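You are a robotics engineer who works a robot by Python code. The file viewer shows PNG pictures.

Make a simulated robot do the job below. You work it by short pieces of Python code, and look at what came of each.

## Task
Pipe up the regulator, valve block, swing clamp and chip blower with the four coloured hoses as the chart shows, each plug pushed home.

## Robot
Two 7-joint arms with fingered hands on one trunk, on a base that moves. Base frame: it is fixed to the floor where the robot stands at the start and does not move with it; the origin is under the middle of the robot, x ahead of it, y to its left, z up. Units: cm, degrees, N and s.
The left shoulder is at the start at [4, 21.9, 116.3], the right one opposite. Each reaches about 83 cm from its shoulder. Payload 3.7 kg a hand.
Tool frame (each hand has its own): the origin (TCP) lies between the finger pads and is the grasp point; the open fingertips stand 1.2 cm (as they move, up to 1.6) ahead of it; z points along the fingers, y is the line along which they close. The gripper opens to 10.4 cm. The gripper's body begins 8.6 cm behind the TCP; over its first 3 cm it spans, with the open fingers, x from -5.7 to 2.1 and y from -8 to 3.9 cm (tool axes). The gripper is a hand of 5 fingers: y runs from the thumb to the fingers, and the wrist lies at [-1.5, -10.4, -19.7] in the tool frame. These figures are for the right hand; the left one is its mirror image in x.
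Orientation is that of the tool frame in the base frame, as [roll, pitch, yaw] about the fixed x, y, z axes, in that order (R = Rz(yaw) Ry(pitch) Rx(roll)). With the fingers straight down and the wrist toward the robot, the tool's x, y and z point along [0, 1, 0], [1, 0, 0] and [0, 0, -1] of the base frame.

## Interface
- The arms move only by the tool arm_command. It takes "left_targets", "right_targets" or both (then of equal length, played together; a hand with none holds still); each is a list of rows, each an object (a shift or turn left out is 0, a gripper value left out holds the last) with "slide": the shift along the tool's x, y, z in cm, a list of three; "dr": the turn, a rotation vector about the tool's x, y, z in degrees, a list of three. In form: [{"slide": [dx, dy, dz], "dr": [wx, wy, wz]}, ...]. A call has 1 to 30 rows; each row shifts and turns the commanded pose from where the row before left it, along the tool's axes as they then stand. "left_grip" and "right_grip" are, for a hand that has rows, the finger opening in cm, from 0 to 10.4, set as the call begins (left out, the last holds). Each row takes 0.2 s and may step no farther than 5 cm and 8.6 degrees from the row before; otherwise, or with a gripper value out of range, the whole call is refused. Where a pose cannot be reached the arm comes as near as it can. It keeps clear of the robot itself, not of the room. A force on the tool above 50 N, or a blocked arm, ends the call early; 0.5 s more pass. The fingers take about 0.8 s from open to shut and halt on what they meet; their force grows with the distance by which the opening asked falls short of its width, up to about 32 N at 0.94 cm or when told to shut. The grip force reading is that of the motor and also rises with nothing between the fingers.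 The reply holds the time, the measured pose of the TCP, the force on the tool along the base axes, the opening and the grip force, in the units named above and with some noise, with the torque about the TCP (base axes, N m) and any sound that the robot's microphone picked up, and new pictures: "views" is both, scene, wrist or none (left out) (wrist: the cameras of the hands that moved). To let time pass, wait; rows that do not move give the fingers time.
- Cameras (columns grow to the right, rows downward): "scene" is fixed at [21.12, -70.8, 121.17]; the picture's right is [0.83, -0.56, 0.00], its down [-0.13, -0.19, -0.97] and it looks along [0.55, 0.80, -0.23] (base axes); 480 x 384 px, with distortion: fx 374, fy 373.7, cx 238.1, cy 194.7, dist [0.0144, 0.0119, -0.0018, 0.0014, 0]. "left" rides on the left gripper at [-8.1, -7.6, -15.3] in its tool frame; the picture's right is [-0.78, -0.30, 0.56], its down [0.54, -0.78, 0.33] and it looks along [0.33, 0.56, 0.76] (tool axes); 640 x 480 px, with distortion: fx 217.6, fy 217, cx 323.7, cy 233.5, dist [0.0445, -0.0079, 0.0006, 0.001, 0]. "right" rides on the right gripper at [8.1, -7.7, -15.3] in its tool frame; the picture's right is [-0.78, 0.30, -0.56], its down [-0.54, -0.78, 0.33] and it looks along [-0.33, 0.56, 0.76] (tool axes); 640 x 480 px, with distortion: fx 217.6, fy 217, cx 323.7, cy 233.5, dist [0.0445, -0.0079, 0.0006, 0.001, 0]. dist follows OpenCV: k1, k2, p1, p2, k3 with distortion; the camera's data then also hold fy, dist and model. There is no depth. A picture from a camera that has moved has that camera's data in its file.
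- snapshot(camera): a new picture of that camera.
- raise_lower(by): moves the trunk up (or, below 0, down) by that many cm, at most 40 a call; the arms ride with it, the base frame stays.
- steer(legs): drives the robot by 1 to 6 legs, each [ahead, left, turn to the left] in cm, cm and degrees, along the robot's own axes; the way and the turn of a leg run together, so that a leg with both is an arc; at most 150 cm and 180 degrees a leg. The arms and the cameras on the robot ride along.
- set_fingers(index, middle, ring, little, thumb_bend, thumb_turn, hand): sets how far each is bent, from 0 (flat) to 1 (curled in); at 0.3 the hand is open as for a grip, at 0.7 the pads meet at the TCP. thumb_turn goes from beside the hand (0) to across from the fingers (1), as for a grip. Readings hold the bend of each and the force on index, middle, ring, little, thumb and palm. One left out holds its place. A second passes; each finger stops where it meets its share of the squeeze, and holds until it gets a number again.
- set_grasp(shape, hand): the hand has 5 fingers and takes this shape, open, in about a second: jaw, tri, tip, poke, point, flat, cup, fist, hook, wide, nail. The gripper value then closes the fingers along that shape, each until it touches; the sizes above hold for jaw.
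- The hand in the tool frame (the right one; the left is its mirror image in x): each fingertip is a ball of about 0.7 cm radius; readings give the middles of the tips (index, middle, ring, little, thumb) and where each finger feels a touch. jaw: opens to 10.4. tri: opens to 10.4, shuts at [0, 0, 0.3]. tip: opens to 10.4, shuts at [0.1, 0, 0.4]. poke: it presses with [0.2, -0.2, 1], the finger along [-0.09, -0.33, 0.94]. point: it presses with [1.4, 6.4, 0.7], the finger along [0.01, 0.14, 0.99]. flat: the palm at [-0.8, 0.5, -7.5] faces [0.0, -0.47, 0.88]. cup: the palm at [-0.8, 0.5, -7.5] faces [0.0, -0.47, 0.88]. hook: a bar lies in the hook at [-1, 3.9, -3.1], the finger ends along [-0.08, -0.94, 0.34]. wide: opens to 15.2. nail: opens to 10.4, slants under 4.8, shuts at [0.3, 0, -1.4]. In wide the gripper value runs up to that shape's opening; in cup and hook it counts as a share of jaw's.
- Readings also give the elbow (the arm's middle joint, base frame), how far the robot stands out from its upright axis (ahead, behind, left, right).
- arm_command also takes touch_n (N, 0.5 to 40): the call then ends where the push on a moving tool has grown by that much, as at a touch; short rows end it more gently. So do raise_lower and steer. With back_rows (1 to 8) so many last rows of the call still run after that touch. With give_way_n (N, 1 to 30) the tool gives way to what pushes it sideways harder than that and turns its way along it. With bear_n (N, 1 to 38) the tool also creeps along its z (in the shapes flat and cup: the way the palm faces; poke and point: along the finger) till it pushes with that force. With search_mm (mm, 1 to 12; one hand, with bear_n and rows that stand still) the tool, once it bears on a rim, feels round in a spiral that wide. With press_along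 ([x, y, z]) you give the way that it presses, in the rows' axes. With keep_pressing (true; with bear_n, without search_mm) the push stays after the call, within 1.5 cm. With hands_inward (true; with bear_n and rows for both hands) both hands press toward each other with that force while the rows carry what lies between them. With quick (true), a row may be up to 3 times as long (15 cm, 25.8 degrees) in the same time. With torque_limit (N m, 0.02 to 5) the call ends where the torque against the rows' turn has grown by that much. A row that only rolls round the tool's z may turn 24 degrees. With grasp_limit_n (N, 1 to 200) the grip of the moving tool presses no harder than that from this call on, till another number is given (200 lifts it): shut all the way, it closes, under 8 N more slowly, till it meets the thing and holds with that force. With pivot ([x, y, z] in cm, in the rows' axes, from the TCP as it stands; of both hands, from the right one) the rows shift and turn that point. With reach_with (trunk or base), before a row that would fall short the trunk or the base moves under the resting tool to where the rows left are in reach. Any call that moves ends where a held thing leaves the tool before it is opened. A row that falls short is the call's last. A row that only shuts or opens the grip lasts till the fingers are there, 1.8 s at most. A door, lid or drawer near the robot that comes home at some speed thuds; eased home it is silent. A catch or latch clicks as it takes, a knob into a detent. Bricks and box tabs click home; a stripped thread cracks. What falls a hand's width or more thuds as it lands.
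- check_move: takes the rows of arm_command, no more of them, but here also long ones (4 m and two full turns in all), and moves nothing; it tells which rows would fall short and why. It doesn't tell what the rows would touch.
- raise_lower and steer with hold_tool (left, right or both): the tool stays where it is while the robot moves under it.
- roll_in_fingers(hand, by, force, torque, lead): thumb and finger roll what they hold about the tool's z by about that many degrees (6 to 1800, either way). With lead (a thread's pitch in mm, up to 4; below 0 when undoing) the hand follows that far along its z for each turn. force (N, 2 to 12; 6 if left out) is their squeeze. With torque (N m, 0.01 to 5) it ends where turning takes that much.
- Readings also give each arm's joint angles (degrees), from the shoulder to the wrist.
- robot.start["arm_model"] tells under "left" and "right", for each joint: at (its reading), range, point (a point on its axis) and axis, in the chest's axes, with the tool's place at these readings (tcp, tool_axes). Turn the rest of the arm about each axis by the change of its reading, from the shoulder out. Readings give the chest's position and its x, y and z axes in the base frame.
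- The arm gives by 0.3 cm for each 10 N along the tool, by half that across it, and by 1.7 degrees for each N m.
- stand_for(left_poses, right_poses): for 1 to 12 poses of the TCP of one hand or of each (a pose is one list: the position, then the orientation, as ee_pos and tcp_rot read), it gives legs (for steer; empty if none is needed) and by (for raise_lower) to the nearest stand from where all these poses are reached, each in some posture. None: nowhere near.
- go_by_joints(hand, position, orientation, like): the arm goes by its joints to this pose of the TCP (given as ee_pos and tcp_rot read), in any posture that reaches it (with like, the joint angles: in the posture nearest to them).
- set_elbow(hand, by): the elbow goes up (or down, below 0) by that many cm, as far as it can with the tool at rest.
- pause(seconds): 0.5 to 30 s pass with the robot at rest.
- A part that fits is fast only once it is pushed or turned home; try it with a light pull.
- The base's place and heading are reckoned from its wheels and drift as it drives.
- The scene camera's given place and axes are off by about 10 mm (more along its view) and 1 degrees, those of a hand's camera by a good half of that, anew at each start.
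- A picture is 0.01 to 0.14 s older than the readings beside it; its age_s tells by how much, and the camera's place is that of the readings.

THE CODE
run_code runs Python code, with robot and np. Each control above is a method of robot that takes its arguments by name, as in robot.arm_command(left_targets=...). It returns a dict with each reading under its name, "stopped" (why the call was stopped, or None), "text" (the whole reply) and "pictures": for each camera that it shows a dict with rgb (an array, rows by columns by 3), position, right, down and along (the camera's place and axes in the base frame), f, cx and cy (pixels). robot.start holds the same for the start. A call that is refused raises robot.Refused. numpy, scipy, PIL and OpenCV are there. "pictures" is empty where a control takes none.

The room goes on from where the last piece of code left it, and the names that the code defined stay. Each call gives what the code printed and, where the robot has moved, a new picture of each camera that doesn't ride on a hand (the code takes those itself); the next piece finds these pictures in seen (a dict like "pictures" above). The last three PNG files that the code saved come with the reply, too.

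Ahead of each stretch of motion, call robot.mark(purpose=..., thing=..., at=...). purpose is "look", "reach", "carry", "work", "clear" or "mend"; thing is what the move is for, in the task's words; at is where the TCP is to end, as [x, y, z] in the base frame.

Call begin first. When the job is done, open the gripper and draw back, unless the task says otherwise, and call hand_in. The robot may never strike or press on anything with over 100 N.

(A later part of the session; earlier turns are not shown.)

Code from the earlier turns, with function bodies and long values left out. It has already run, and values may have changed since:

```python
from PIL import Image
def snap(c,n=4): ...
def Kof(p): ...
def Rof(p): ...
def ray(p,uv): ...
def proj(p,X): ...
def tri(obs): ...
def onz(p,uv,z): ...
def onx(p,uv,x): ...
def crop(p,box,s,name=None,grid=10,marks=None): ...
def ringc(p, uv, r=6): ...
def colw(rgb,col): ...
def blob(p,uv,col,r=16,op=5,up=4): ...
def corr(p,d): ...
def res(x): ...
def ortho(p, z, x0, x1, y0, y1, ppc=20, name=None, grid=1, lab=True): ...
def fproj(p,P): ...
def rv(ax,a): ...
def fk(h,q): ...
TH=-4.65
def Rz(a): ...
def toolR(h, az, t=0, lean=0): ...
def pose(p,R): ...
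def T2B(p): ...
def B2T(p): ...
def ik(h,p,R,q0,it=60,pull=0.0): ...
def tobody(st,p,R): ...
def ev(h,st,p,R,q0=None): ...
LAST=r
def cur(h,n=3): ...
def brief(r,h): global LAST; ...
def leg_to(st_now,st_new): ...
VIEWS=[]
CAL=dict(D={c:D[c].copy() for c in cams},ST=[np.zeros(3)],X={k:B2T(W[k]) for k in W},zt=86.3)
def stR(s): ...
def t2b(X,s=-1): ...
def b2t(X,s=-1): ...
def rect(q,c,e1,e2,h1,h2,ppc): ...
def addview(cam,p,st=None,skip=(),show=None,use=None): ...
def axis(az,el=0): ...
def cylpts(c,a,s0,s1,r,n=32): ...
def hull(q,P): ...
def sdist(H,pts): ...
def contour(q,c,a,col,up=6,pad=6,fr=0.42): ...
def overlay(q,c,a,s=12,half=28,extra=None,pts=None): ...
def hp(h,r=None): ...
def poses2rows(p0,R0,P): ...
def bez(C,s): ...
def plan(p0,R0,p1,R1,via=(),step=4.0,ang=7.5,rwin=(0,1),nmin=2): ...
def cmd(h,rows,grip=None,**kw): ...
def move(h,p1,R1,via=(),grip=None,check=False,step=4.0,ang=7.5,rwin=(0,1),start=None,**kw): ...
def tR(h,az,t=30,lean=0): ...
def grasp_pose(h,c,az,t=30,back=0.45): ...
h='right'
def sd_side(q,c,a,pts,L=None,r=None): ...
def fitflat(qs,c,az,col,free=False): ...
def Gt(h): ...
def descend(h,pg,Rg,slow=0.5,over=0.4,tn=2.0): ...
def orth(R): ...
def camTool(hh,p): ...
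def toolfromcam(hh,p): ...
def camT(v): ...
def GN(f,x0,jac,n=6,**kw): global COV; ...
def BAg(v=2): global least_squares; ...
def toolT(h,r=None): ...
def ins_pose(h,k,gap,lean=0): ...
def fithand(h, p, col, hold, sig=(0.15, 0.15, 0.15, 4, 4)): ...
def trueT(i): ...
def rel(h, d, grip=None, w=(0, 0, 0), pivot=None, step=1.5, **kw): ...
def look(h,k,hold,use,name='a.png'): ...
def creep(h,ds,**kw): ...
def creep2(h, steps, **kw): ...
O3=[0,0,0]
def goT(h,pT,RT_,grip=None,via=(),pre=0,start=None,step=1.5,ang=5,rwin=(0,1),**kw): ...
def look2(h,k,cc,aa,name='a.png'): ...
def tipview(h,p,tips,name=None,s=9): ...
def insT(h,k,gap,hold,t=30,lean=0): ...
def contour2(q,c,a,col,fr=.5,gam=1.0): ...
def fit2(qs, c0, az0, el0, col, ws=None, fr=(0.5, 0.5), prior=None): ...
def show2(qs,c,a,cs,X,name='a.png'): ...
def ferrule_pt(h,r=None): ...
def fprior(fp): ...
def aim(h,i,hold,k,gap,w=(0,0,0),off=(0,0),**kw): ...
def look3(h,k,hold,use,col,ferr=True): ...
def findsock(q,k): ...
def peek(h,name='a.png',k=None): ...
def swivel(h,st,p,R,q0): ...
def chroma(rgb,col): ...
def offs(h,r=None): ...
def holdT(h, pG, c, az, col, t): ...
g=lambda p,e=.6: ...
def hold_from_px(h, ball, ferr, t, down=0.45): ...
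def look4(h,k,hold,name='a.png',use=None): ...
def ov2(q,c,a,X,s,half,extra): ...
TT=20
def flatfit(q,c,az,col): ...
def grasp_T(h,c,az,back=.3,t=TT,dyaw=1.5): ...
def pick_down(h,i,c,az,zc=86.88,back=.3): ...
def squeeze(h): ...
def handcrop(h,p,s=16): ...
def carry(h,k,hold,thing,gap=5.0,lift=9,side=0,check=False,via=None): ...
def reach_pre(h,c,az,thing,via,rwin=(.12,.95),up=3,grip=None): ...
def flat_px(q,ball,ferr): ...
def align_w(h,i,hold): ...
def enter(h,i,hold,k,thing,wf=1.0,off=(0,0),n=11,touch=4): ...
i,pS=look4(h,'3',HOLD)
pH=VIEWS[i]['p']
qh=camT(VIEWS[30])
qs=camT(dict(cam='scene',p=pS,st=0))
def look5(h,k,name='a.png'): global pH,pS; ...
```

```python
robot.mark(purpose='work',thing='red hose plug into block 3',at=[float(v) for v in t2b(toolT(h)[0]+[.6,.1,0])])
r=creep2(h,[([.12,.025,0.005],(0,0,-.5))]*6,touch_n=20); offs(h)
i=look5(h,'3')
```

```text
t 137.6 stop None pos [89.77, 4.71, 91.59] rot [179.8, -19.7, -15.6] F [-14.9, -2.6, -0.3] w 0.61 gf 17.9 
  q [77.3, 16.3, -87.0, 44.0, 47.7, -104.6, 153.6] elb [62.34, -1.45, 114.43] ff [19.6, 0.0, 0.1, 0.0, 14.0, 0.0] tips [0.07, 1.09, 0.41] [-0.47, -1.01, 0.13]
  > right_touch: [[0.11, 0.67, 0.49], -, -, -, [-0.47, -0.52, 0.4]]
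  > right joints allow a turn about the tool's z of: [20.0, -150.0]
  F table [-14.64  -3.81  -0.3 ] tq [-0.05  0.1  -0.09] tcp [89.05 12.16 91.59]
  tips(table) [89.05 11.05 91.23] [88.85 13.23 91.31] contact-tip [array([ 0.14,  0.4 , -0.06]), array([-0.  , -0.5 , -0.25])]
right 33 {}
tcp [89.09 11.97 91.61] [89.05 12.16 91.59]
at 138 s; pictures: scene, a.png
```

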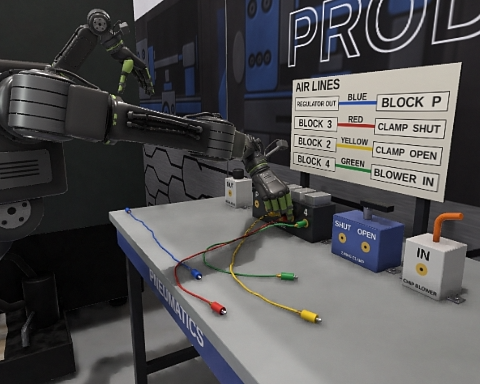

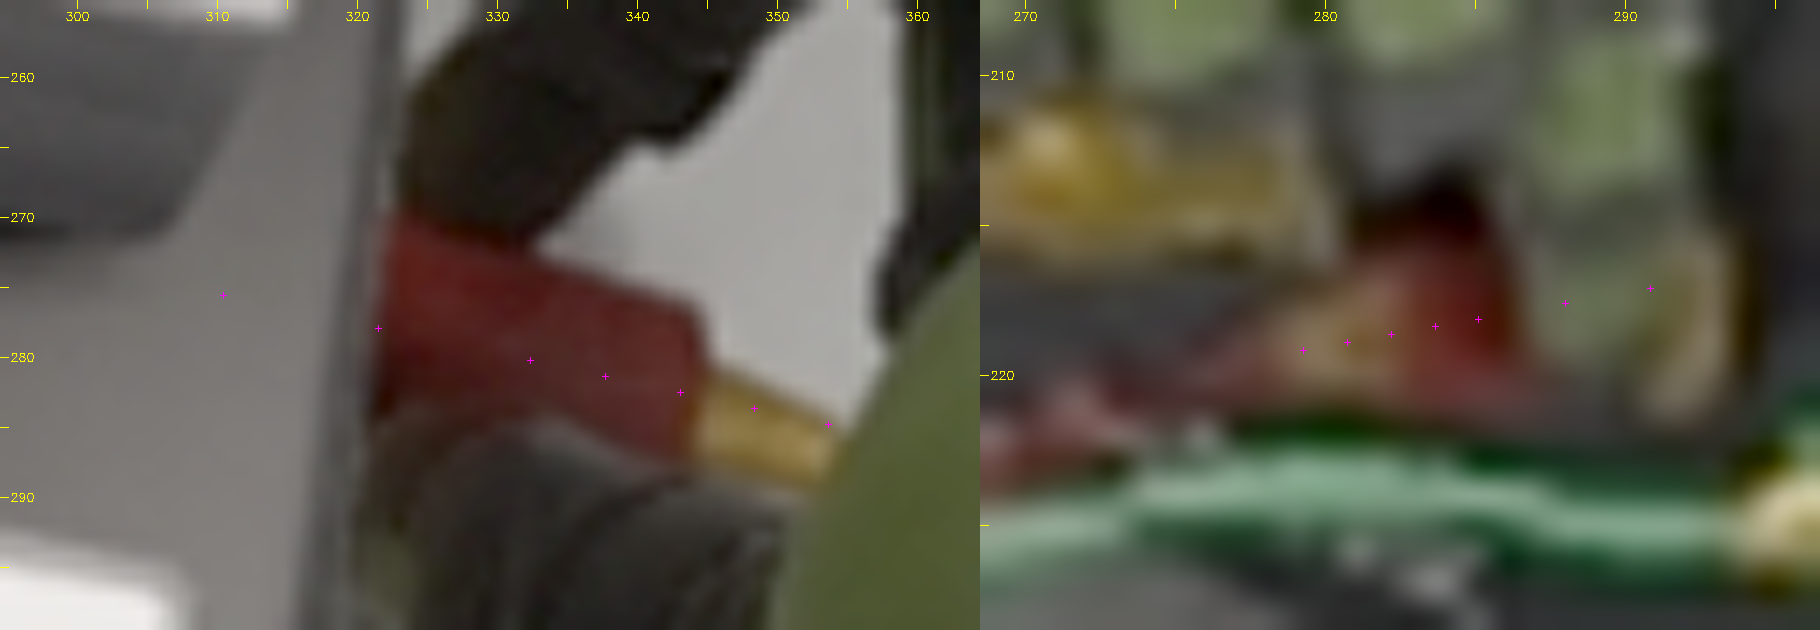

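```python
r=creep2(h,[([.12,-.03,0],O3)]*3,touch_n=12); offs(h)
i=look5(h,'3')
```

```text
t 138.6 stop None pos [90.14, 4.43, 91.76] rot [179.4, -19.2, -15.6] F [-13.2, -2.8, 0.4] w 0.6 gf 18.6 
  q [77.6, 14.9, -87.1, 40.4, 47.7, -103.8, 151.8] elb [62.4, -0.7, 114.78] ff [18.7, 0.1, 0.0, 0.0, 14.2, 0.0] tips [0.07, 1.09, 0.41] [-0.37, -1.11, 0.3]
  > right_touch: [[0.11, 0.72, 0.46], -, -, -, [-0.42, -0.55, 0.42]]
  > right joints allow a turn about the tool's z of: [20.0, -150.0]
  > heard: snap
  F table [-12.93  -3.87   0.4 ] tq [-0.04  0.1  -0.04] tcp [89.44 11.91 91.76]
  tips(table) [89.43 10.8  91.41] [89.41 13.05 91.34] contact-tip [array([ 0.12,  0.35, -0.04]), array([-0.12, -0.55, -0.12])]
right 34 {}
tcp [89.57 12.06 91.67] [89.44 11.91 91.76]
at 139 s; pictures: scene, a.png
```

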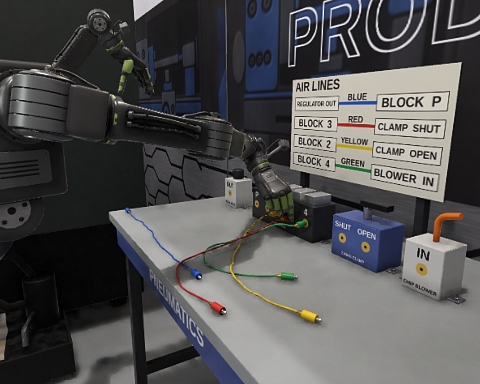

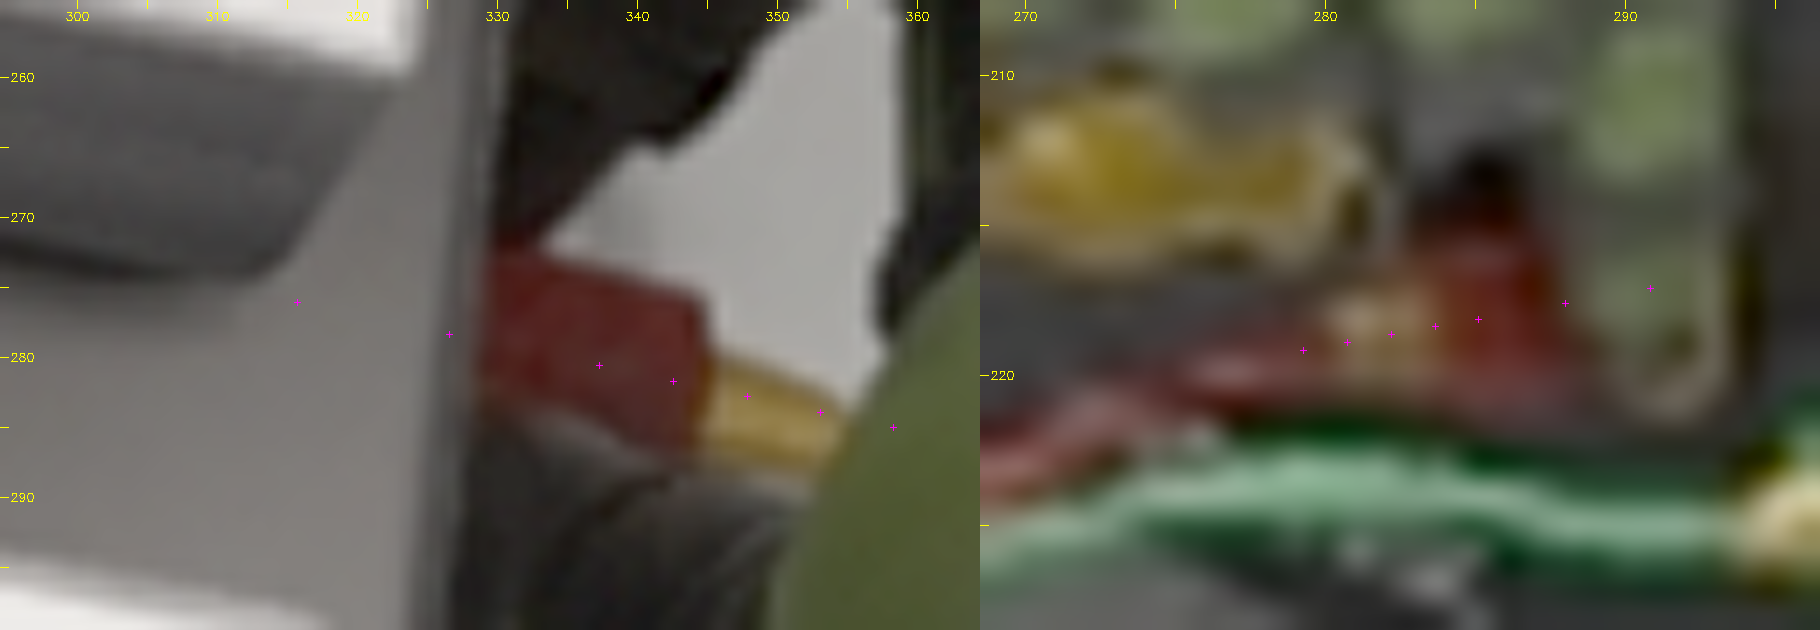

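```python
robot.mark(purpose='work',thing='light pull on the red plug in block 3',at=[float(v) for v in t2b(toolT(h)[0]-[.5,0,0])])
r=creep2(h,[([-.25,-.04,-.02],O3)]*3+[([-.13,0,0],O3)]*3); offs(h)
i=look5(h,'3')
```

```text
t 140.2 stop None pos [89.76, 4.47, 91.58] rot [179.9, -20.2, -15.5] F [4.8, -0.3, 1.6] w 0.6 gf 18.0 
  q [77.1, 17.9, -86.5, 47.2, 47.2, -105.5, 155.0] elb [62.21, -2.36, 114.78] ff [16.9, 0.0, 0.0, 0.0, 16.6, 0.0] tips [0.18, 0.99, 0.42] [-0.19, -1.2, 0.22]
  > right_touch: [[0.17, 0.63, 0.56], -, -, -, [-0.16, -0.83, 0.44]]
  > right joints allow a turn about the tool's z of: [30.0, -150.0]
  F table [4.81 0.09 1.6 ] tq [ 0.   -0.03 -0.01] tcp [89.06 11.92 91.58]
  tips(table) [89.18 10.89 91.25] [89.19 13.12 91.31] contact-tip [array([ 0.11,  0.35, -0.14]), array([ 0.03, -0.38, -0.2 ])]
right 35 {}
tcp [89.07 12.06 91.69] [89.06 11.92 91.58]
at 140 s; pictures: scene, a.png
```

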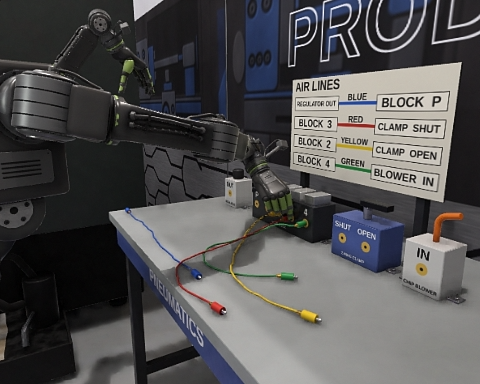

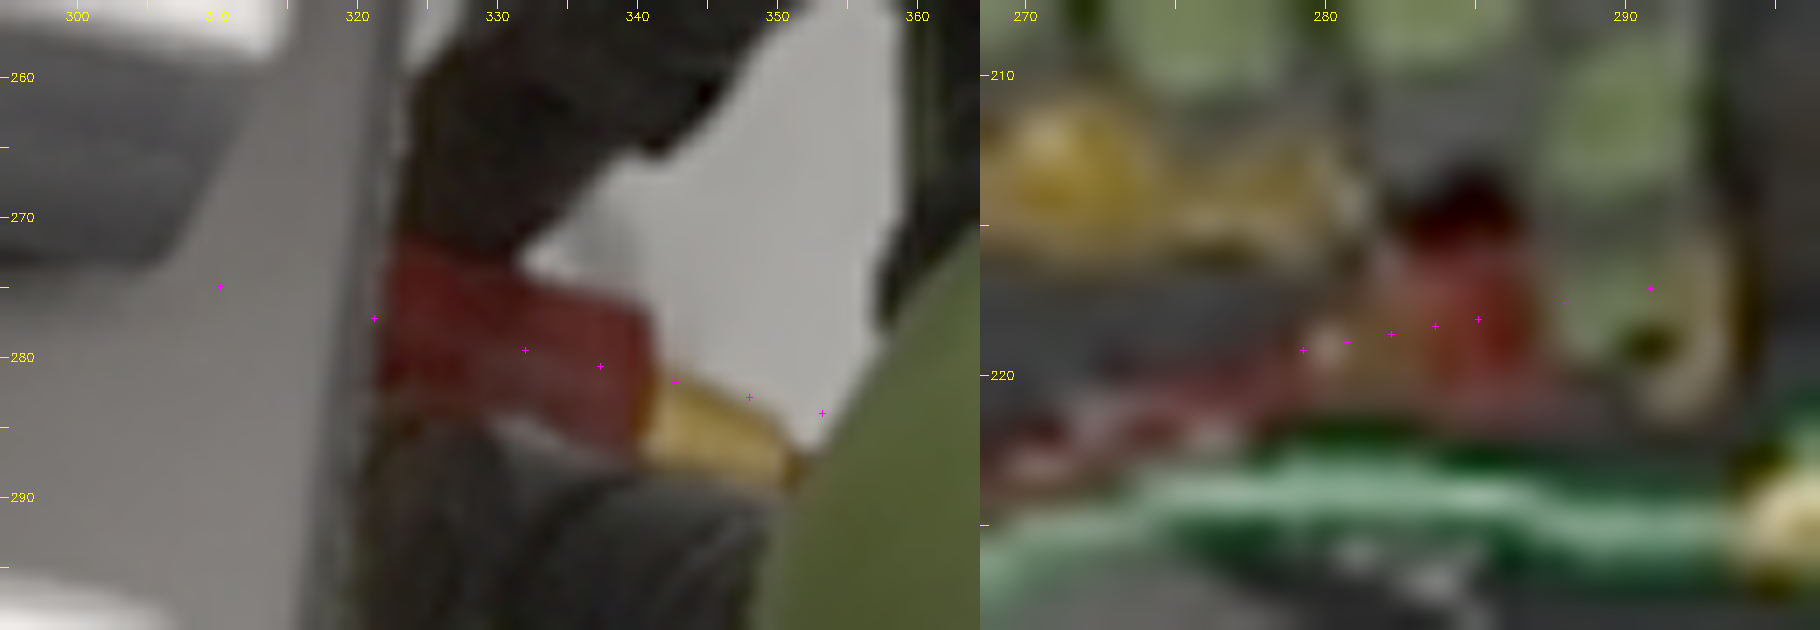

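```python
q=camT(VIEWS[26]); print([onz(q,uv,0) for uv in [(105,342),(0,300),(0,470),(80,188),(0,110),(200,160),(243,330)]])
print(CAL['ST'],LAST['text'])
```

```text
[array([ 35.81, 101.12,   0.  ]), array([ 36.22, 139.41,   0.  ]), array([  2.65, 100.28,   0.  ]), array([ 84.9 , 158.42,   0.  ]), array([106.21, 220.04,   0.  ]), array([130.05, 129.46,   0.  ]), array([55.54, 59.13,  0.  ])]
[array([ 0.05, -0.14, -0.02]), array([ 0.03, -0.18, -0.05])] t: 140.2
left_ee_pos: [67.15, 55.07, 126.5]
left_tcp_rot: [-179.9, 0.2, 105.1]
left_force: [-0.1, 0.1, 0.4]
left_wrist_torque: [-0.03, 0.0, -0.02]
left_gripper_width: 10.36
left_grasp_force: 0.0
left_shape: jaw
left_bend: [0.3, 0.3, 0.3, 0.3, 0.3, 0.97]
left_finger forces: [0.1, 0.0, 0.0, 0.1, 0.0, 0.0]
left_fingertips: [[-0.58, 5.84, 0.36], [1.13, 5.96, 0.33], [2.77, 5.96, -0.08], [4.26, 5.68, -1.85], [0.01, -5.92, 0.19]]
left_joint angles: [94.4, 38.5, -45.2, 89.0, 62.8, -110.2, 35.5]
left_elbow: [39.65, 64.11, 124.82]
right_ee_pos: [89.76, 4.47, 91.58]
right_tcp_rot: [179.9, -20.2, -15.5]
right_force: [4.8, -0.3, 1.6]
right_wrist_torque: [0.0, -0.03, -0.01]
right_gripper_width: 0.6
right_grasp_force: 18.0
right_shape: tip
right_bend: [0.67, 1.0, 1.0, 1.0, 0.66, 1.0]
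right_finger forces: [16.9, 0.0, 0.0, 0.0, 16.6, 0.0]
right_fingertips: [[0.18, 0.99, 0.42], [-0.9, -0.2, -5.91], [-2.52, -0.43, -6.56], [-3.66, -0.53, -7.12], [-0.19, -1.2, 0.22]]
right_touch: [[0.17, 0.63, 0.56], -, -, -, [-0.16, -0.83, 0.44]]
right_joint angles: [77.1, 17.9, -86.5, 47.2, 47.2, -105.5, 155.0]
right_elbow: [62.21, -2.36, 114.78]
right joints allow a turn about the tool's z of: [30.0, -150.0]
trunk travel left (down, up): [-45.1, 2.1]
robot x, y, heading: [21.71, 17.77, 15.1]
stands out: [65.8, 30.4, 48.5, 36.4]
chest position: [22.17, 17.47, 121.31]
chest axes: [[0.9653, 0.2612, -0.0041], [-0.2612, 0.9653, 0.0], [0.004, 0.0011, 1.0]]
at 140 s; pictures: none, as the robot has not moved
```

```python
pL=snap('left',3); Image.fromarray(g(pL,.6)['rgb']).resize((1280,960)).save('a.png')
Image.fromarray(g(pS,.5)['rgb']).resize((1200,960)).save('b.png')
cB=np.array([56.2,58.1,86.69]); pB,RB=grasp_T('right',cB,90)
H0=dict(c=np.array([.1,-.05,.65]),a=np.array([.94,0,.342]))
pO,RO=insT('right','OUT',-1,H0,t=TT); RO2=Rz(-8)@RO
q0=LAST['right_joint angles']
print('ref',ev('right',(20,19.6,19.8,5),*toolT('right'),q0))
for st in [(20,19.6,19.8,5),(20,30,25,5),(22,36,25,5),(24,36,20,5),(22,32,30,5),(24,30,30,5),(24,40,20,5),(22,36,30,5)]:
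    print(st); print('   ',ev('right',st,pB,RB,q0)); print('   ',ev('right',st,pO,RO,q0)); print('   ',ev('right',st,pO,RO2,q0))
```

```text
ref e0.0 mar  5 q[  67   13  -57   43   17 -110  143] elb[ 33. -27. -11.] wr[ 61. -17. -12.]
(20, 19.6, 19.8, 5)
    e0.0 mar  2 q[ 50 -21 -74  64   4 -83 102] elb[ 26.  -9. -18.] wr[ 34.  19. -16.]
    e13.2 mar  6 q[ 78 -17 -83  17  37 -88 152] elb[ 33. -11.  -6.] wr[ 58.   4. -11.]
    e14.2 mar  6 q[ 78 -17 -82  17  39 -91 158] elb[ 33. -11.  -6.] wr[ 58.   4. -10.]
(20, 30, 25, 5)
    e0.0 mar 19 q[ 40   2 -70  98   0 -96 100] elb[ 25. -21. -24.] wr[ 32.   6. -16.]
    e4.9 mar 12 q[ 77 -11 -76  17  32 -94 148] elb[ 34. -14.  -6.] wr[ 60.  -3. -11.]
    e6.1 mar 13 q[ 77 -10 -77  17  35 -97 154] elb[ 34. -14.  -6.] wr[ 61.  -3. -11.]
(22, 36, 25, 5)
    e0.0 mar 14 q[  33    9  -68  113   -4 -101   98] elb[ 22. -25. -26.] wr[ 27.   2. -16.]
    e1.0 mar  6 q[ 77 -13 -61   8  18 -94 142] elb[ 34. -13.  -6.] wr[ 61.  -5. -12.]
    e2.4 mar 13 q[  75   -8  -66   17   25 -102  151] elb[ 34. -16.  -7.] wr[ 61.  -5. -11.]
(24, 36, 20, 5)
    e0.0 mar 14 q[  32    4  -71  111   -7 -101   96] elb[ 21. -22. -27.] wr[ 25.   5. -16.]
    e1.3 mar  1 q[ 77 -20 -62   3  18 -92 142] elb[32. -9. -5.] wr[ 59.   1. -12.]
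    e2.7 mar  9 q[  75  -14  -68   17   26 -102  152] elb[ 33. -12.  -7.] wr[ 59.   0. -11.]
(22, 32, 30, 5)
    e0.0 mar 13 q[  35    7  -67  108   -4 -102  101] elb[ 23. -24. -25.] wr[ 29.   3. -16.]
    e1.6 mar 12 q[ 75  -8 -61  14  19 -98 146] elb[ 34. -16.  -7.] wr[ 62.  -7. -11.]
    e2.9 mar 13 q[  76   -6  -68   17   29 -102  153] elb[ 34. -17.  -7.] wr[ 62.  -8. -11.]
(24, 30, 30, 5)
    e0.0 mar 12 q[  35    2  -69  105   -6 -103  102] elb[ 22. -21. -26.] wr[ 29.   6. -16.]
    e1.6 mar 12 q[  75  -11  -61   14   19 -100  148] elb[ 34. -14.  -7.] wr[ 61.  -5. -11.]
    e2.9 mar 11 q[  76   -9  -68   17   29 -104  155] elb[ 34. -15.  -7.] wr[ 61.  -5. -11.]
(24, 40, 20, 5)
    e0.0 mar 14 q[  28   10  -69  119   -8 -101   94] elb[ 19. -25. -28.] wr[ 24.   1. -16.]
    e0.0 mar 11 q[  72   -9  -61   25   17 -104  144] elb[ 34. -15.  -9.] wr[ 60.  -2. -12.]
    e0.7 mar  6 q[ 76 -16 -60   8  18 -98 147] elb[ 33. -12.  -6.] wr[ 60.  -2. -12.]
(22, 36, 30, 5)
    e0.0 mar 12 q[  31   13  -65  116   -6 -103   99] elb[ 20. -27. -26.] wr[ 27.  -1. -16.]
    e0.0 mar 12 q[  73   -2  -60   21   18 -103  145] elb[ 34. -19.  -8.] wr[ 62. -10. -12.]
    e0.9 mar  6 q[ 77  -8 -60   8  20 -99 149] elb[ 34. -16.  -6.] wr[ 63. -10. -12.]
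at 140 s; pictures: a.png, b.png
```

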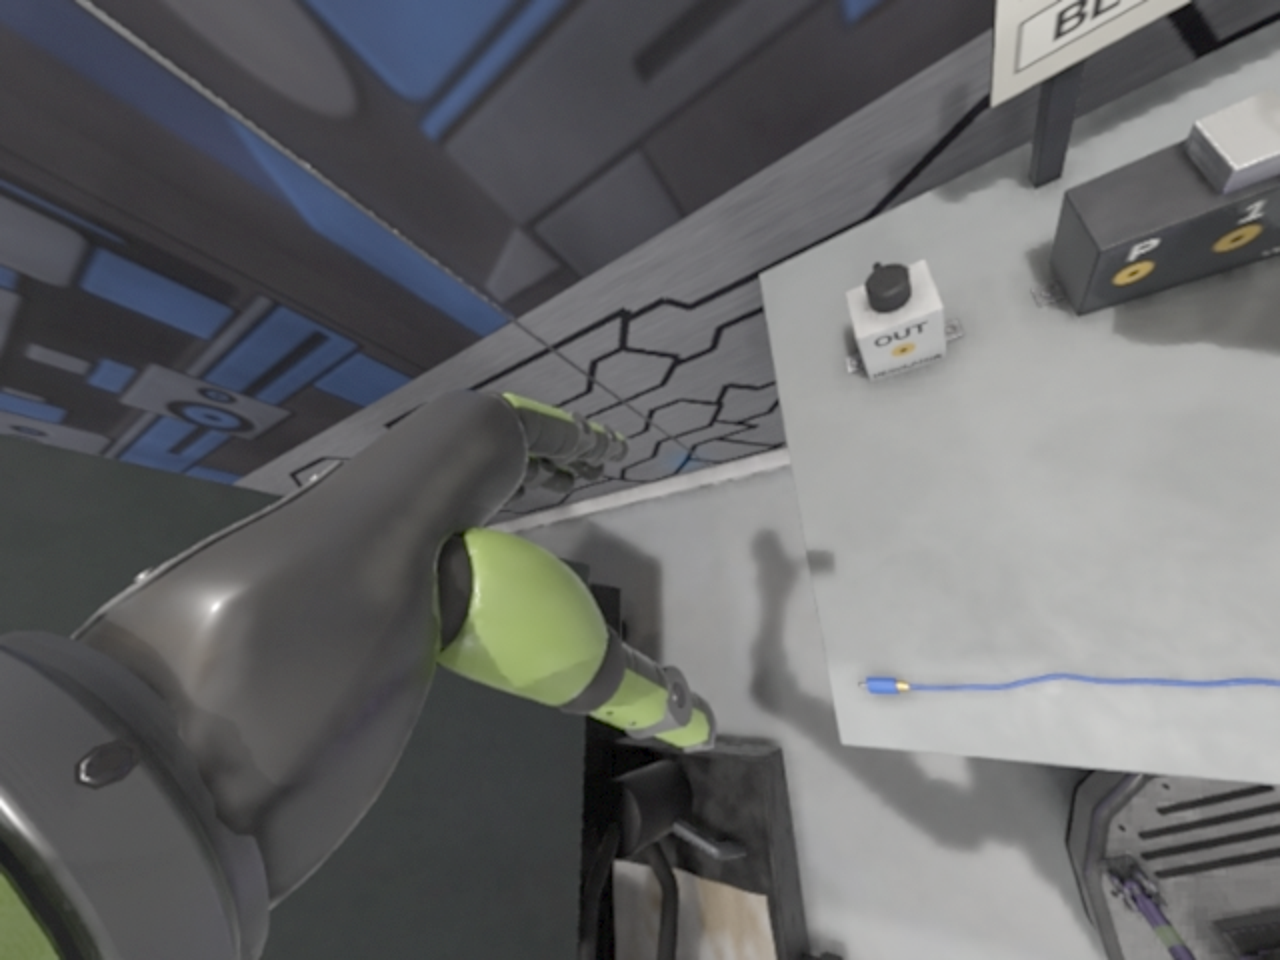

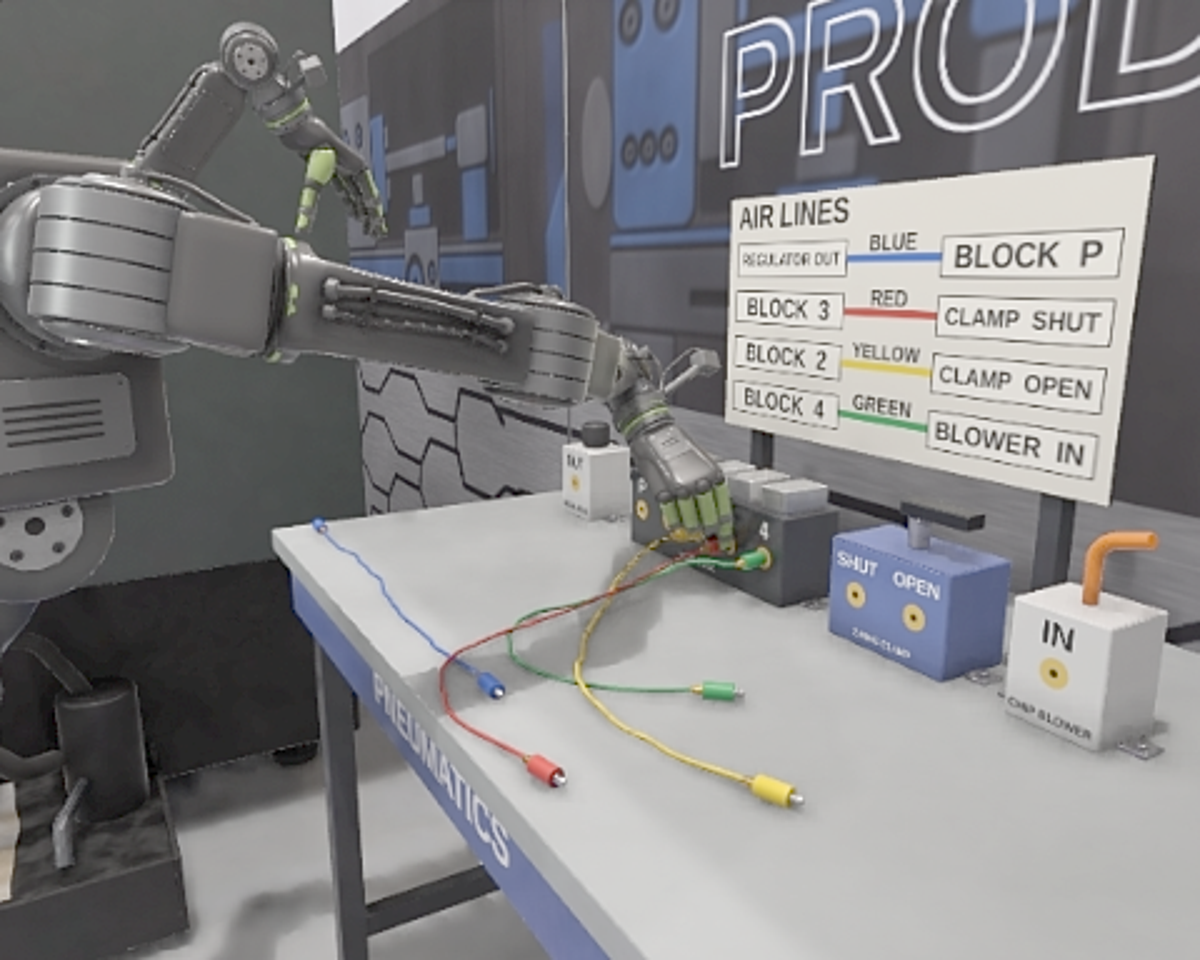

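```python
def st_cur():
    x,y,hd=LAST['robot x, y, heading']; p=b2t(np.array([x,y,0.])); return np.array([p[0],p[1],hd-TH-CAL['ST'][-1][2]])
def equiv(st_new,p,R,st=None):
    st=st_cur() if st is None else st
    Q=Rz(st[2]-st_new[2]); return np.r_[st[:2],0]+Q@(np.array(p)-np.r_[st_new[:2],0]),Q@R
def chk(h,poses,start=None):
    p0,R0=start or hp(h); Rs=stR(-1)[0]
    return robot.check_move(**{h+'_targets':poses2rows(p0,R0,[(t2b(p),Rs@R) for p,R in poses])})['text']
print(st_cur(),TH)
for sn in [(25,38,26),(24,39,24),(25,37,29)]:
    P=[(toolT(h)[0]+[-6,0,6],toolT(h)[1])]+[equiv(sn,*x) for x in [(pB+[0,0,6],RB),(pB,RB),(pB+[5,0,8],RB),(pO+[-6,0,0],RO),(pO,RO),(pO+[1.2,0,0],Rz(-8)@RO)]]
    print(sn,P[1][0],chk(h,P))
```

```text
[20.15 19.6  19.8 ] -4.65
(25, 38, 26) [53.3  35.78 93.2 ] every row is in reach
right fingertips at the last pose, as now bent (base frame): [[87.2, 14.1, 91.1], [84.6, 16.3, 96.6], [83.1, 17.0, 96.8], [81.9, 17.6, 96.8], [87.5, 16.4, 91.1]]
(24, 39, 24) [53.64 35.86 93.2 ] right hand would fall short: row 7 (row 7: the arm is stretched; short by 0.4 cm and 3.0 degrees; the last pose is in reach with the trunk moved by -5.0 cm; with reach_with the robot looks for a place from which the rows are in reach)
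right fingertips at the last pose, as now bent (base frame): [[88.2, 15.3, 91.1], [85.5, 17.3, 96.6], [83.9, 18.0, 96.8], [82.7, 18.5, 96.8], [88.4, 17.5, 91.1]]
(25, 37, 29) [54.26 35.01 93.2 ] right hand would fall short: row 5 (row 5: joint 6, 7 at its end (1 is at the shoulder); short by 2.8 cm and 11.0 degrees; another posture of the arm reaches the last pose; with reach_with the robot looks for a place from which the rows are in reach)
right fingertips at the last pose, as now bent (base frame): [[87.2, 11.7, 91.1], [84.7, 14.0, 96.6], [83.2, 14.8, 96.7], [82.0, 15.4, 96.8], [87.6, 13.9, 91.1]]
at 140 s; pictures: scene
```

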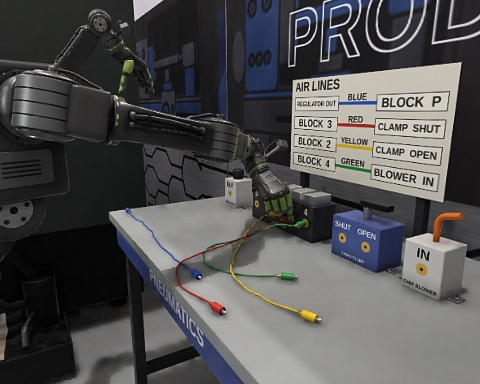

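```python
for sn in [(25,38,26),(26,37,25),(27,37,24),(26,36,25),(27,36,23),(28,36,22)]:
    P=[(toolT(h)[0]+[-6,0,6],toolT(h)[1])]+[equiv(sn,*x) for x in [(pB+[0,0,6],RB),(pB,RB),(pB+[5,0,8],RB),(pO+[-6,0,0],Rz(-5)@RO),(pO,Rz(-5)@RO),(pO+[2,0,0],Rz(-10)@RO)]]
    print(sn,chk(h,P).split('\n')[0][:260])
```

```text
(25, 38, 26) right hand would fall short: row 5, 7 (row 5: joint 6, 7 at its end (1 is at the shoulder); short by 4.5 cm and 18.0 degrees; the last pose is in reach with the trunk moved by -5.0 cm; with reach_with the robot looks for a place from which the rows are in reac
(26, 37, 25) right hand would fall short: row 5, 7 (row 5: joint 6, 7 at its end (1 is at the shoulder); short by 5.1 cm and 21.0 degrees; the last pose is in reach with the trunk moved by -10.0 cm; with reach_with the robot looks for a place from which the rows are in rea
(27, 37, 24) right hand would fall short: row 5, 7 (row 5: joint 6, 7 at its end (1 is at the shoulder); short by 5.8 cm and 24.0 degrees; the last pose is in reach with the trunk moved by -5.0 cm; with reach_with the robot looks for a place from which the rows are in reac
(26, 36, 25) right hand would fall short: row 5, 7 (row 5: joint 6, 7 at its end (1 is at the shoulder); short by 3.9 cm and 16.0 degrees; no clear posture reaches the last pose from here; it does with the base 10.0 cm ahead and 0.0 to the left; it does with the tool turne
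(27, 36, 23) right hand would fall short: row 5, 7 (row 5: joint 6, 7 at its end (1 is at the shoulder); short by 4.6 cm and 19.0 degrees; no clear posture reaches the last pose from here; it does with the base 10.0 cm ahead and 0.0 to the left; it does with the tool turne
(28, 36, 22) right hand would fall short: row 5, 7 (row 5: joint 6, 7 at its end (1 is at the shoulder); short by 5.9 cm and 24.0 degrees; no clear posture reaches the last pose from here; it does with the base 10.0 cm ahead and 0.0 to the left; it does with the tool turne
at 140 s; pictures: scene
```

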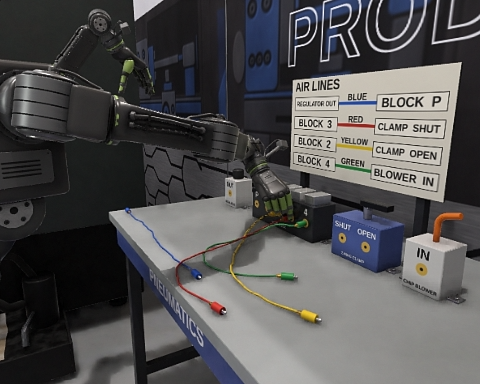

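```python
def seq_blue(sn,yaw=-5):
    Rm=Rz(-45)@RB
    return [(toolT(h)[0]+[-6,0,6],toolT(h)[1])]+[equiv(sn,*x) for x in [(pB+[0,0,6],RB),(pB,RB),(pB+[3,0,6],RB),((pB+pO)/2+[-3,0,8],Rm),(pO+[-6,0,0],Rz(yaw)@RO),(pO,Rz(yaw)@RO),(pO+[1.5,0,0],Rz(yaw-6)@RO)]]
for sn in [(20,49,20),(21,46,20),(22,44,20),(22,43,23),(23,42,22),(24,42,20),(24,44,16),(24,40,24)]:
    print(sn,chk(h,seq_blue(sn)).split('\n')[0][:200])
```

```text
(20, 49, 20) right hand would fall short: row 8 (row 8: the arm is stretched; short by 0.5 cm and 2.0 degrees; the last pose is in reach with the trunk moved by -5.0 cm; with reach_with the robot looks for a place
(21, 46, 20) right hand would fall short: row 8 (row 8: the arm is stretched; short by 0.9 cm and 4.0 degrees; no clear posture reaches the last pose from here; it does with the base 10.0 cm ahead and 0.0 to the l
(22, 44, 20) right hand would fall short: row 8 (row 8: the arm is stretched; short by 1.1 cm and 4.0 degrees; no clear posture reaches the last pose from here; it does with the base 10.0 cm ahead and 0.0 to the l
(22, 43, 23) right hand would fall short: row 8 (row 8: the arm is stretched; short by 0.7 cm and 3.0 degrees; the last pose is in reach with the trunk moved by -10.0 cm; with reach_with the robot looks for a plac
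(23, 42, 22) right hand would fall short: row 8 (row 8: the arm is stretched; short by 0.8 cm and 3.0 degrees; no clear posture reaches the last pose from here; it does with the base 10.0 cm ahead and 0.0 to the l
(24, 42, 20) right hand would fall short: row 8 (row 8: the arm is stretched; short by 0.8 cm and 3.0 degrees; no clear posture reaches the last pose from here; it does with the base 10.0 cm ahead and 0.0 to the l
(24, 44, 16) right hand would fall short: row 8 (row 8: the arm is stretched; short by 1.1 cm and 4.0 degrees; no clear posture reaches the last pose from here; it does with the base 10.0 cm ahead and 0.0 to the l
(24, 40, 24) right hand would fall short: row 8 (row 8: the arm is stretched; short by 0.6 cm and 3.0 degrees; the last pose is in reach with the trunk moved by -10.0 cm; with reach_with the robot looks for a plac
at 140 s; pictures: scene
```

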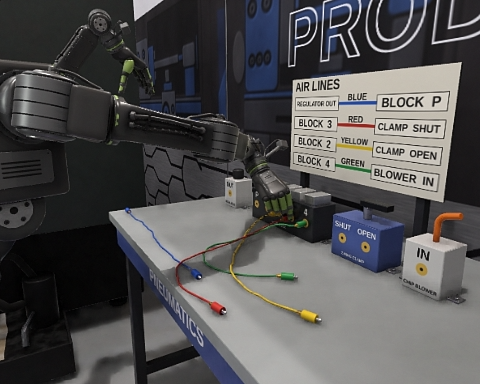

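```python
for sn in [(23,48,20),(24,46,21),(25,44,21),(25,42,23),(24,44,23)]:
    print(sn,np.hypot(sn[0]-56,sn[1]-59),chk(h,seq_blue(sn)).split('\n')[0][:200])
```

```text
(23, 48, 20) 34.785054261852174 every row is in reach
(24, 46, 21) 34.539832078341085 every row is in reach
(25, 44, 21) 34.438350715445125 right hand would fall short: row 6 (row 6: joint 6, 7 at its end (1 is at the shoulder); short by 5.8 cm and 20.0 degrees; another posture of the arm reaches the last pose; with reach_with the robot l
(25, 42, 23) 35.35533905932738 right hand would fall short: row 6 (row 6: joint 6, 7 at its end (1 is at the shoulder); short by 7.5 cm and 26.0 degrees; another posture of the arm reaches the last pose; with reach_with the robot l
(24, 44, 23) 35.34119409414458 right hand would fall short: row 6 (row 6: joint 6, 7 at its end (1 is at the shoulder); short by 4.9 cm and 18.0 degrees; another posture of the arm reaches the last pose; with reach_with the robot l
at 140 s; pictures: scene
```

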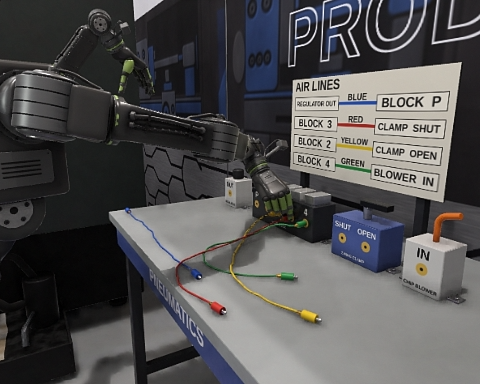

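```python
SN=(22.2,47.5,20.3)
print(chk(h,seq_blue(SN)).split('\n')[0][:200])
p=toolT(h)[0]
robot.mark(purpose='clear',thing='red hose plug in block 3',at=[float(v) for v in t2b(p+[.1,0,0])])
r=creep2(h,[([.1,0,0],O3)],grip=3.0)
pe,Re=equiv(SN,pB+[0,0,4.2],RB); print(pe)
p=toolT(h)[0]; p0,R0=hp(h); Rs=stR(-1)[0]
rows=poses2rows(p0,R0,plan(p0,R0,t2b(pe),Rs@Re,[t2b(p+[-4,0,11]),t2b(pe+[4,-2,8])],3.5,7,(.14,.95)))
tx=robot.check_move(right_targets=rows)['text']; print(len(rows),tx[:100])
if tx.startswith('every'):
    robot.mark(purpose='reach',thing='blue hose, left plug',at=[float(v) for v in t2b(pB)])
    r=cmd(h,rows)
    leg=leg_to(st_cur(),SN); print(leg)
    r=robot.steer(legs=[leg]); brief(r,h); print(r['robot x, y, heading'])
    CAL['ST'].append(CAL['ST'][-1].copy())
    pH=snap(h,6); i,im=addview(h,pH,use=['OUT','P','1']); BAg(0); print(CAL['ST'],trueT(i)[0],toolT(h)[0],st_cur())
    c1,az1,ov=flatfit(camT(VIEWS[i]),cB,90,'b'); print(c1,az1)
    Image.fromarray(np.hstack([ov,crop(g(pH,.7),(280,265,344,329),10,grid=5)])).save('a.png'); Image.fromarray(g(pH)['rgb']).save('b.png')
```

```text
every row is in reach
t 142.6 stop None pos [89.63, 4.59, 91.5] rot [179.8, -20.1, -15.5] F [-0.6, 0.7, 0.4] w 3.2 gf 0.0 
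  q [77.0, 17.6, -86.5, 46.8, 47.2, -105.4, 154.9] elb [62.2, -2.3, 114.27] ff [0.1, 0.0, 0.1, 0.1, 0.1, 0.0] tips [0.03, 2.25, 0.35] [-0.04, -2.3, 0.27]
  > right joints allow a turn about the tool's z of: [20.0, -150.0]
  F table [-0.66  0.65  0.4 ] tq [-0.03  0.01  0.04] tcp [88.92 12.03 91.5 ]
[54.23 29.47 91.4 ]
19 every row is in reach
right fingertips at the last pose, as now bent (base frame): [[58.7, 24.7, 91.
t 146.9 stop None pos [56.48, 24.72, 91.72] rot [180.0, -20.1, 86.6] F [0.2, -0.6, 1.1] w 3.2 gf 0.0 
  q [78.5, 25.2, -108.2, 135.9, 26.6, -95.8, 140.3] elb [62.08, -6.35, 114.8] ff [0.0, 0.1, 0.1, 0.0, 0.0, 0.1] tips [0.03, 2.25, 0.35] [-0.04, -2.3, 0.27]
  > right joints allow a turn about the tool's z of: [50.0, -360.0]
[11.498000535050418, 25.50294750875094, 0.5014437918080148]
t 149.4 stop None pos [60.19, 53.3, 91.67] rot [-180.0, -20.0, 86.7] F [0.0, -0.2, 0.1] w 3.2 gf 0.1 
  q [78.5, 25.4, -108.3, 135.9, 26.5, -95.7, 140.3] elb [65.95, 22.08, 114.82] ff [0.0, 0.0, 0.1, 0.0, 0.0, 0.0] tips [0.03, 2.25, 0.35] [-0.04, -2.3, 0.27]
[25.55, 46.05, 15.3]
right 36 {'OUT': 1.21, 'P': 1.25, '1': 1.25}
[array([ 0.05, -0.14, -0.02]), array([ 0.03, -0.18, -0.05]), array([-0.15,  0.25, -0.13])] [55.87 57.81 91.53] [55.74 57.71 91.67] [21.82 47.6  20.08]
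   L,r [2.43 0.75]
[55.98 58.13 86.69] 87.50069430346001
at 149 s; pictures: scene, a.png, b.png
```

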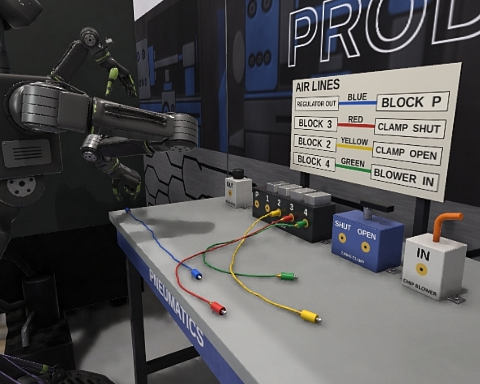

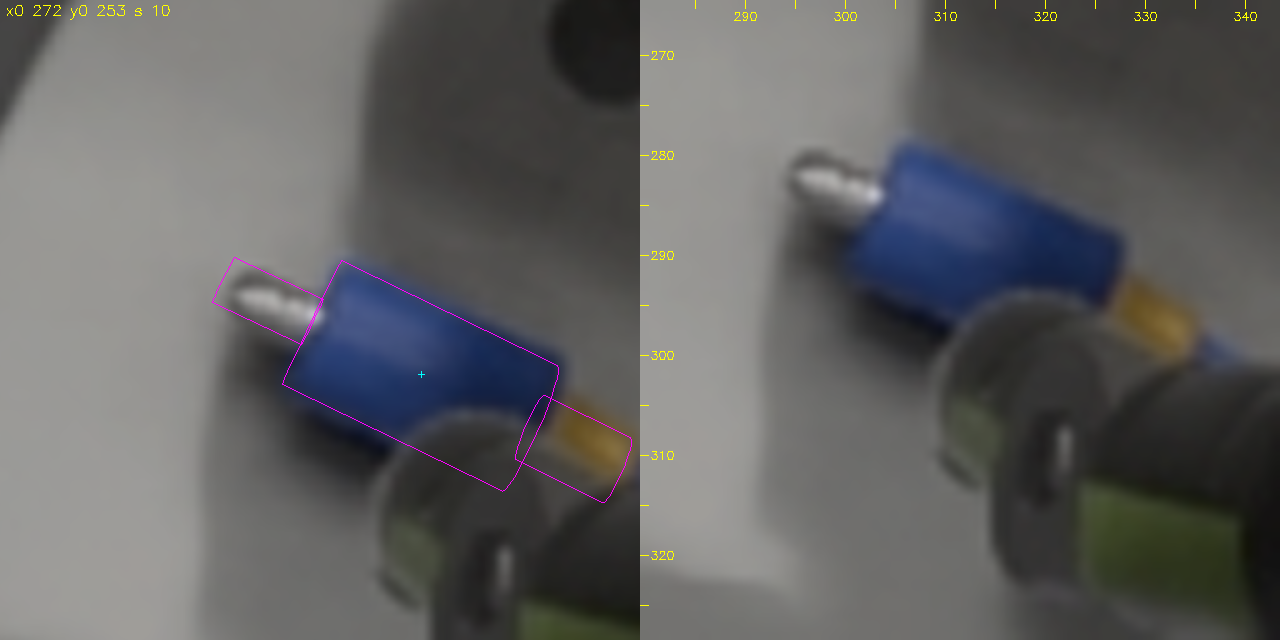

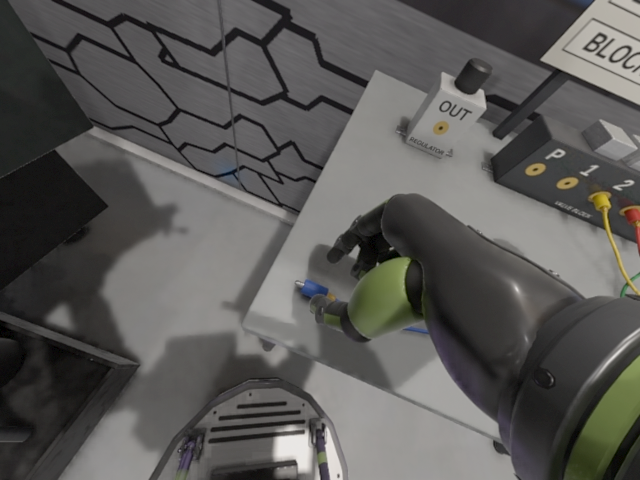

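```python
c2,az2=flat_px(camT(VIEWS[i]),(297.0,282.4),(330.7,296.7))
c=(c1+c2)/2; az=az2-.3; print(c,az)
r=pick_down(h,i,c,az,zc=86.97)
pH=snap(h,6); Image.fromarray(handcrop(h,pH)).save('a.png')
```

```text
px: L 3.80 [56.03 58.   86.69] 90.40405972755266
[56.01 58.07 86.69] 90.10405972755267
t 152.5 stop None pos [60.25, 52.95, 87.25] rot [-180.0, -20.1, 86.7] F [-0.7, -1.3, 5.3] w 2.07 gf 0.1 
  q [73.9, 25.5, -113.2, 131.5, 19.0, -91.9, 141.2] elb [65.17, 21.72, 112.29] ff [0.5, 0.0, 0.0, 0.0, 4.5, 0.0] tips [0.01, 1.68, 0.4] [0.04, -1.72, 0.26]
  > right_touch: [[-0.5, 1.72, 1.04], -, -, -, [-0.58, -1.86, 1.13]]
  > right joints allow a turn about the tool's z of: [50.0, -360.0]
  tips(table) [57.5  57.56 86.88] [54.1  57.45 87.02] contact-tip [array([ 0.05, -0.26, -0.78]), array([-0.13, -0.29, -1.03])]
at 152 s; pictures: scene, a.png
```

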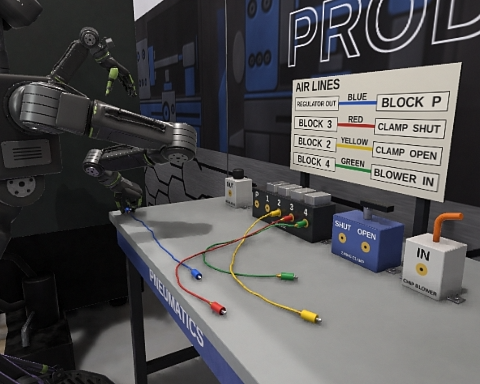

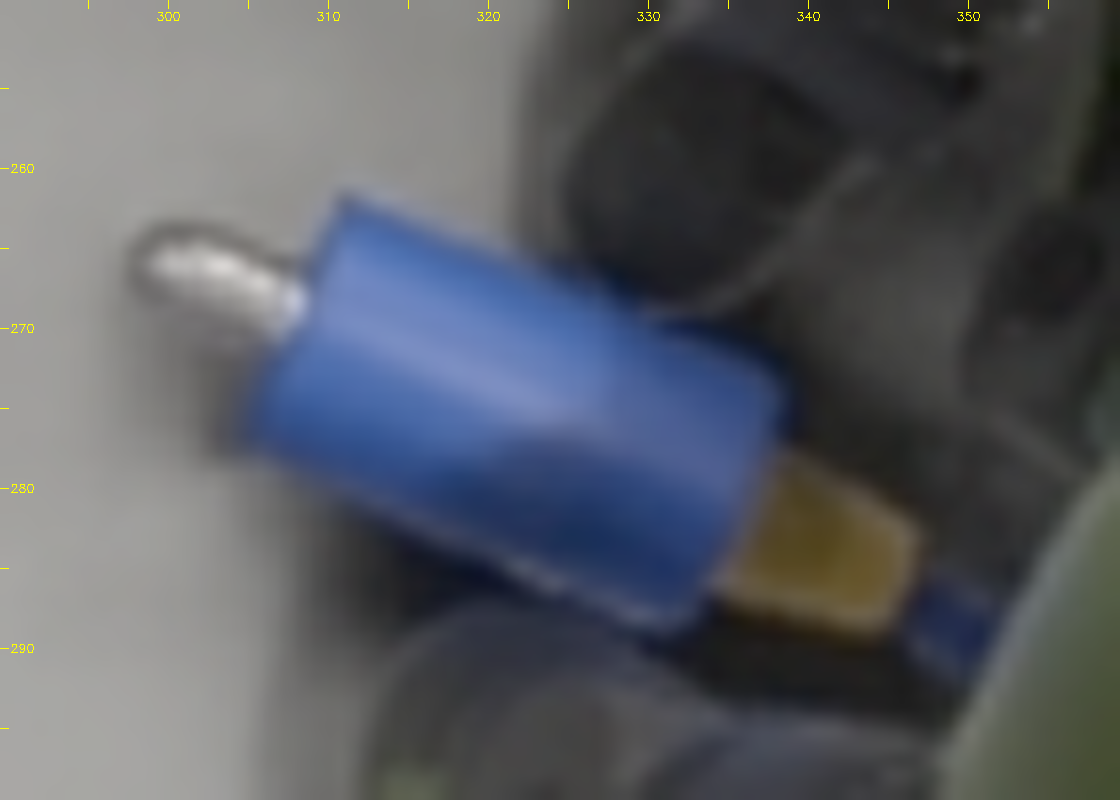

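```python
def squeeze2(h,up=.08):
    r=creep2(h,[(O3,O3),([0,0,up],O3),(O3,O3),(O3,O3)],grip=0.2,grasp_limit_n=18); offs(h); return r
r=squeeze2(h)
pH=snap(h,6); Image.fromarray(handcrop(h,pH)).save('a.png')
```

```text
t 154.4 stop None pos [60.21, 53.14, 87.26] rot [-179.8, -20.1, 86.7] F [-1.0, 0.8, 2.5] w 0.94 gf 18.2 
  q [73.8, 25.4, -113.1, 131.4, 19.1, -92.0, 141.2] elb [65.17, 21.72, 112.29] ff [16.2, 0.0, 0.1, 0.0, 19.2, 0.0] tips [0.41, 0.97, 0.38] [-0.03, -1.29, 0.32]
  > left_mean force: [-0.24, -0.19, 0.22]
  > right_mean force: [-0.83, 0.61, 3.24]
  > right_touch: [[0.29, 0.57, 0.37], -, -, -, [-0.13, -0.87, 0.49]]
  > right joints allow a turn about the tool's z of: [50.0, -360.0]
  F table [-1.06  0.71  2.5 ] tq [ 0.03  0.06 -0.04] tcp [55.77 57.56 87.26]
  tips(table) [56.73 58.1  87.04] [54.48 57.6  86.95] contact-tip [array([-0.4 , -0.13, -0.03]), array([ 0.42, -0.02, -0.2 ])]
at 154 s; pictures: scene, a.png
```

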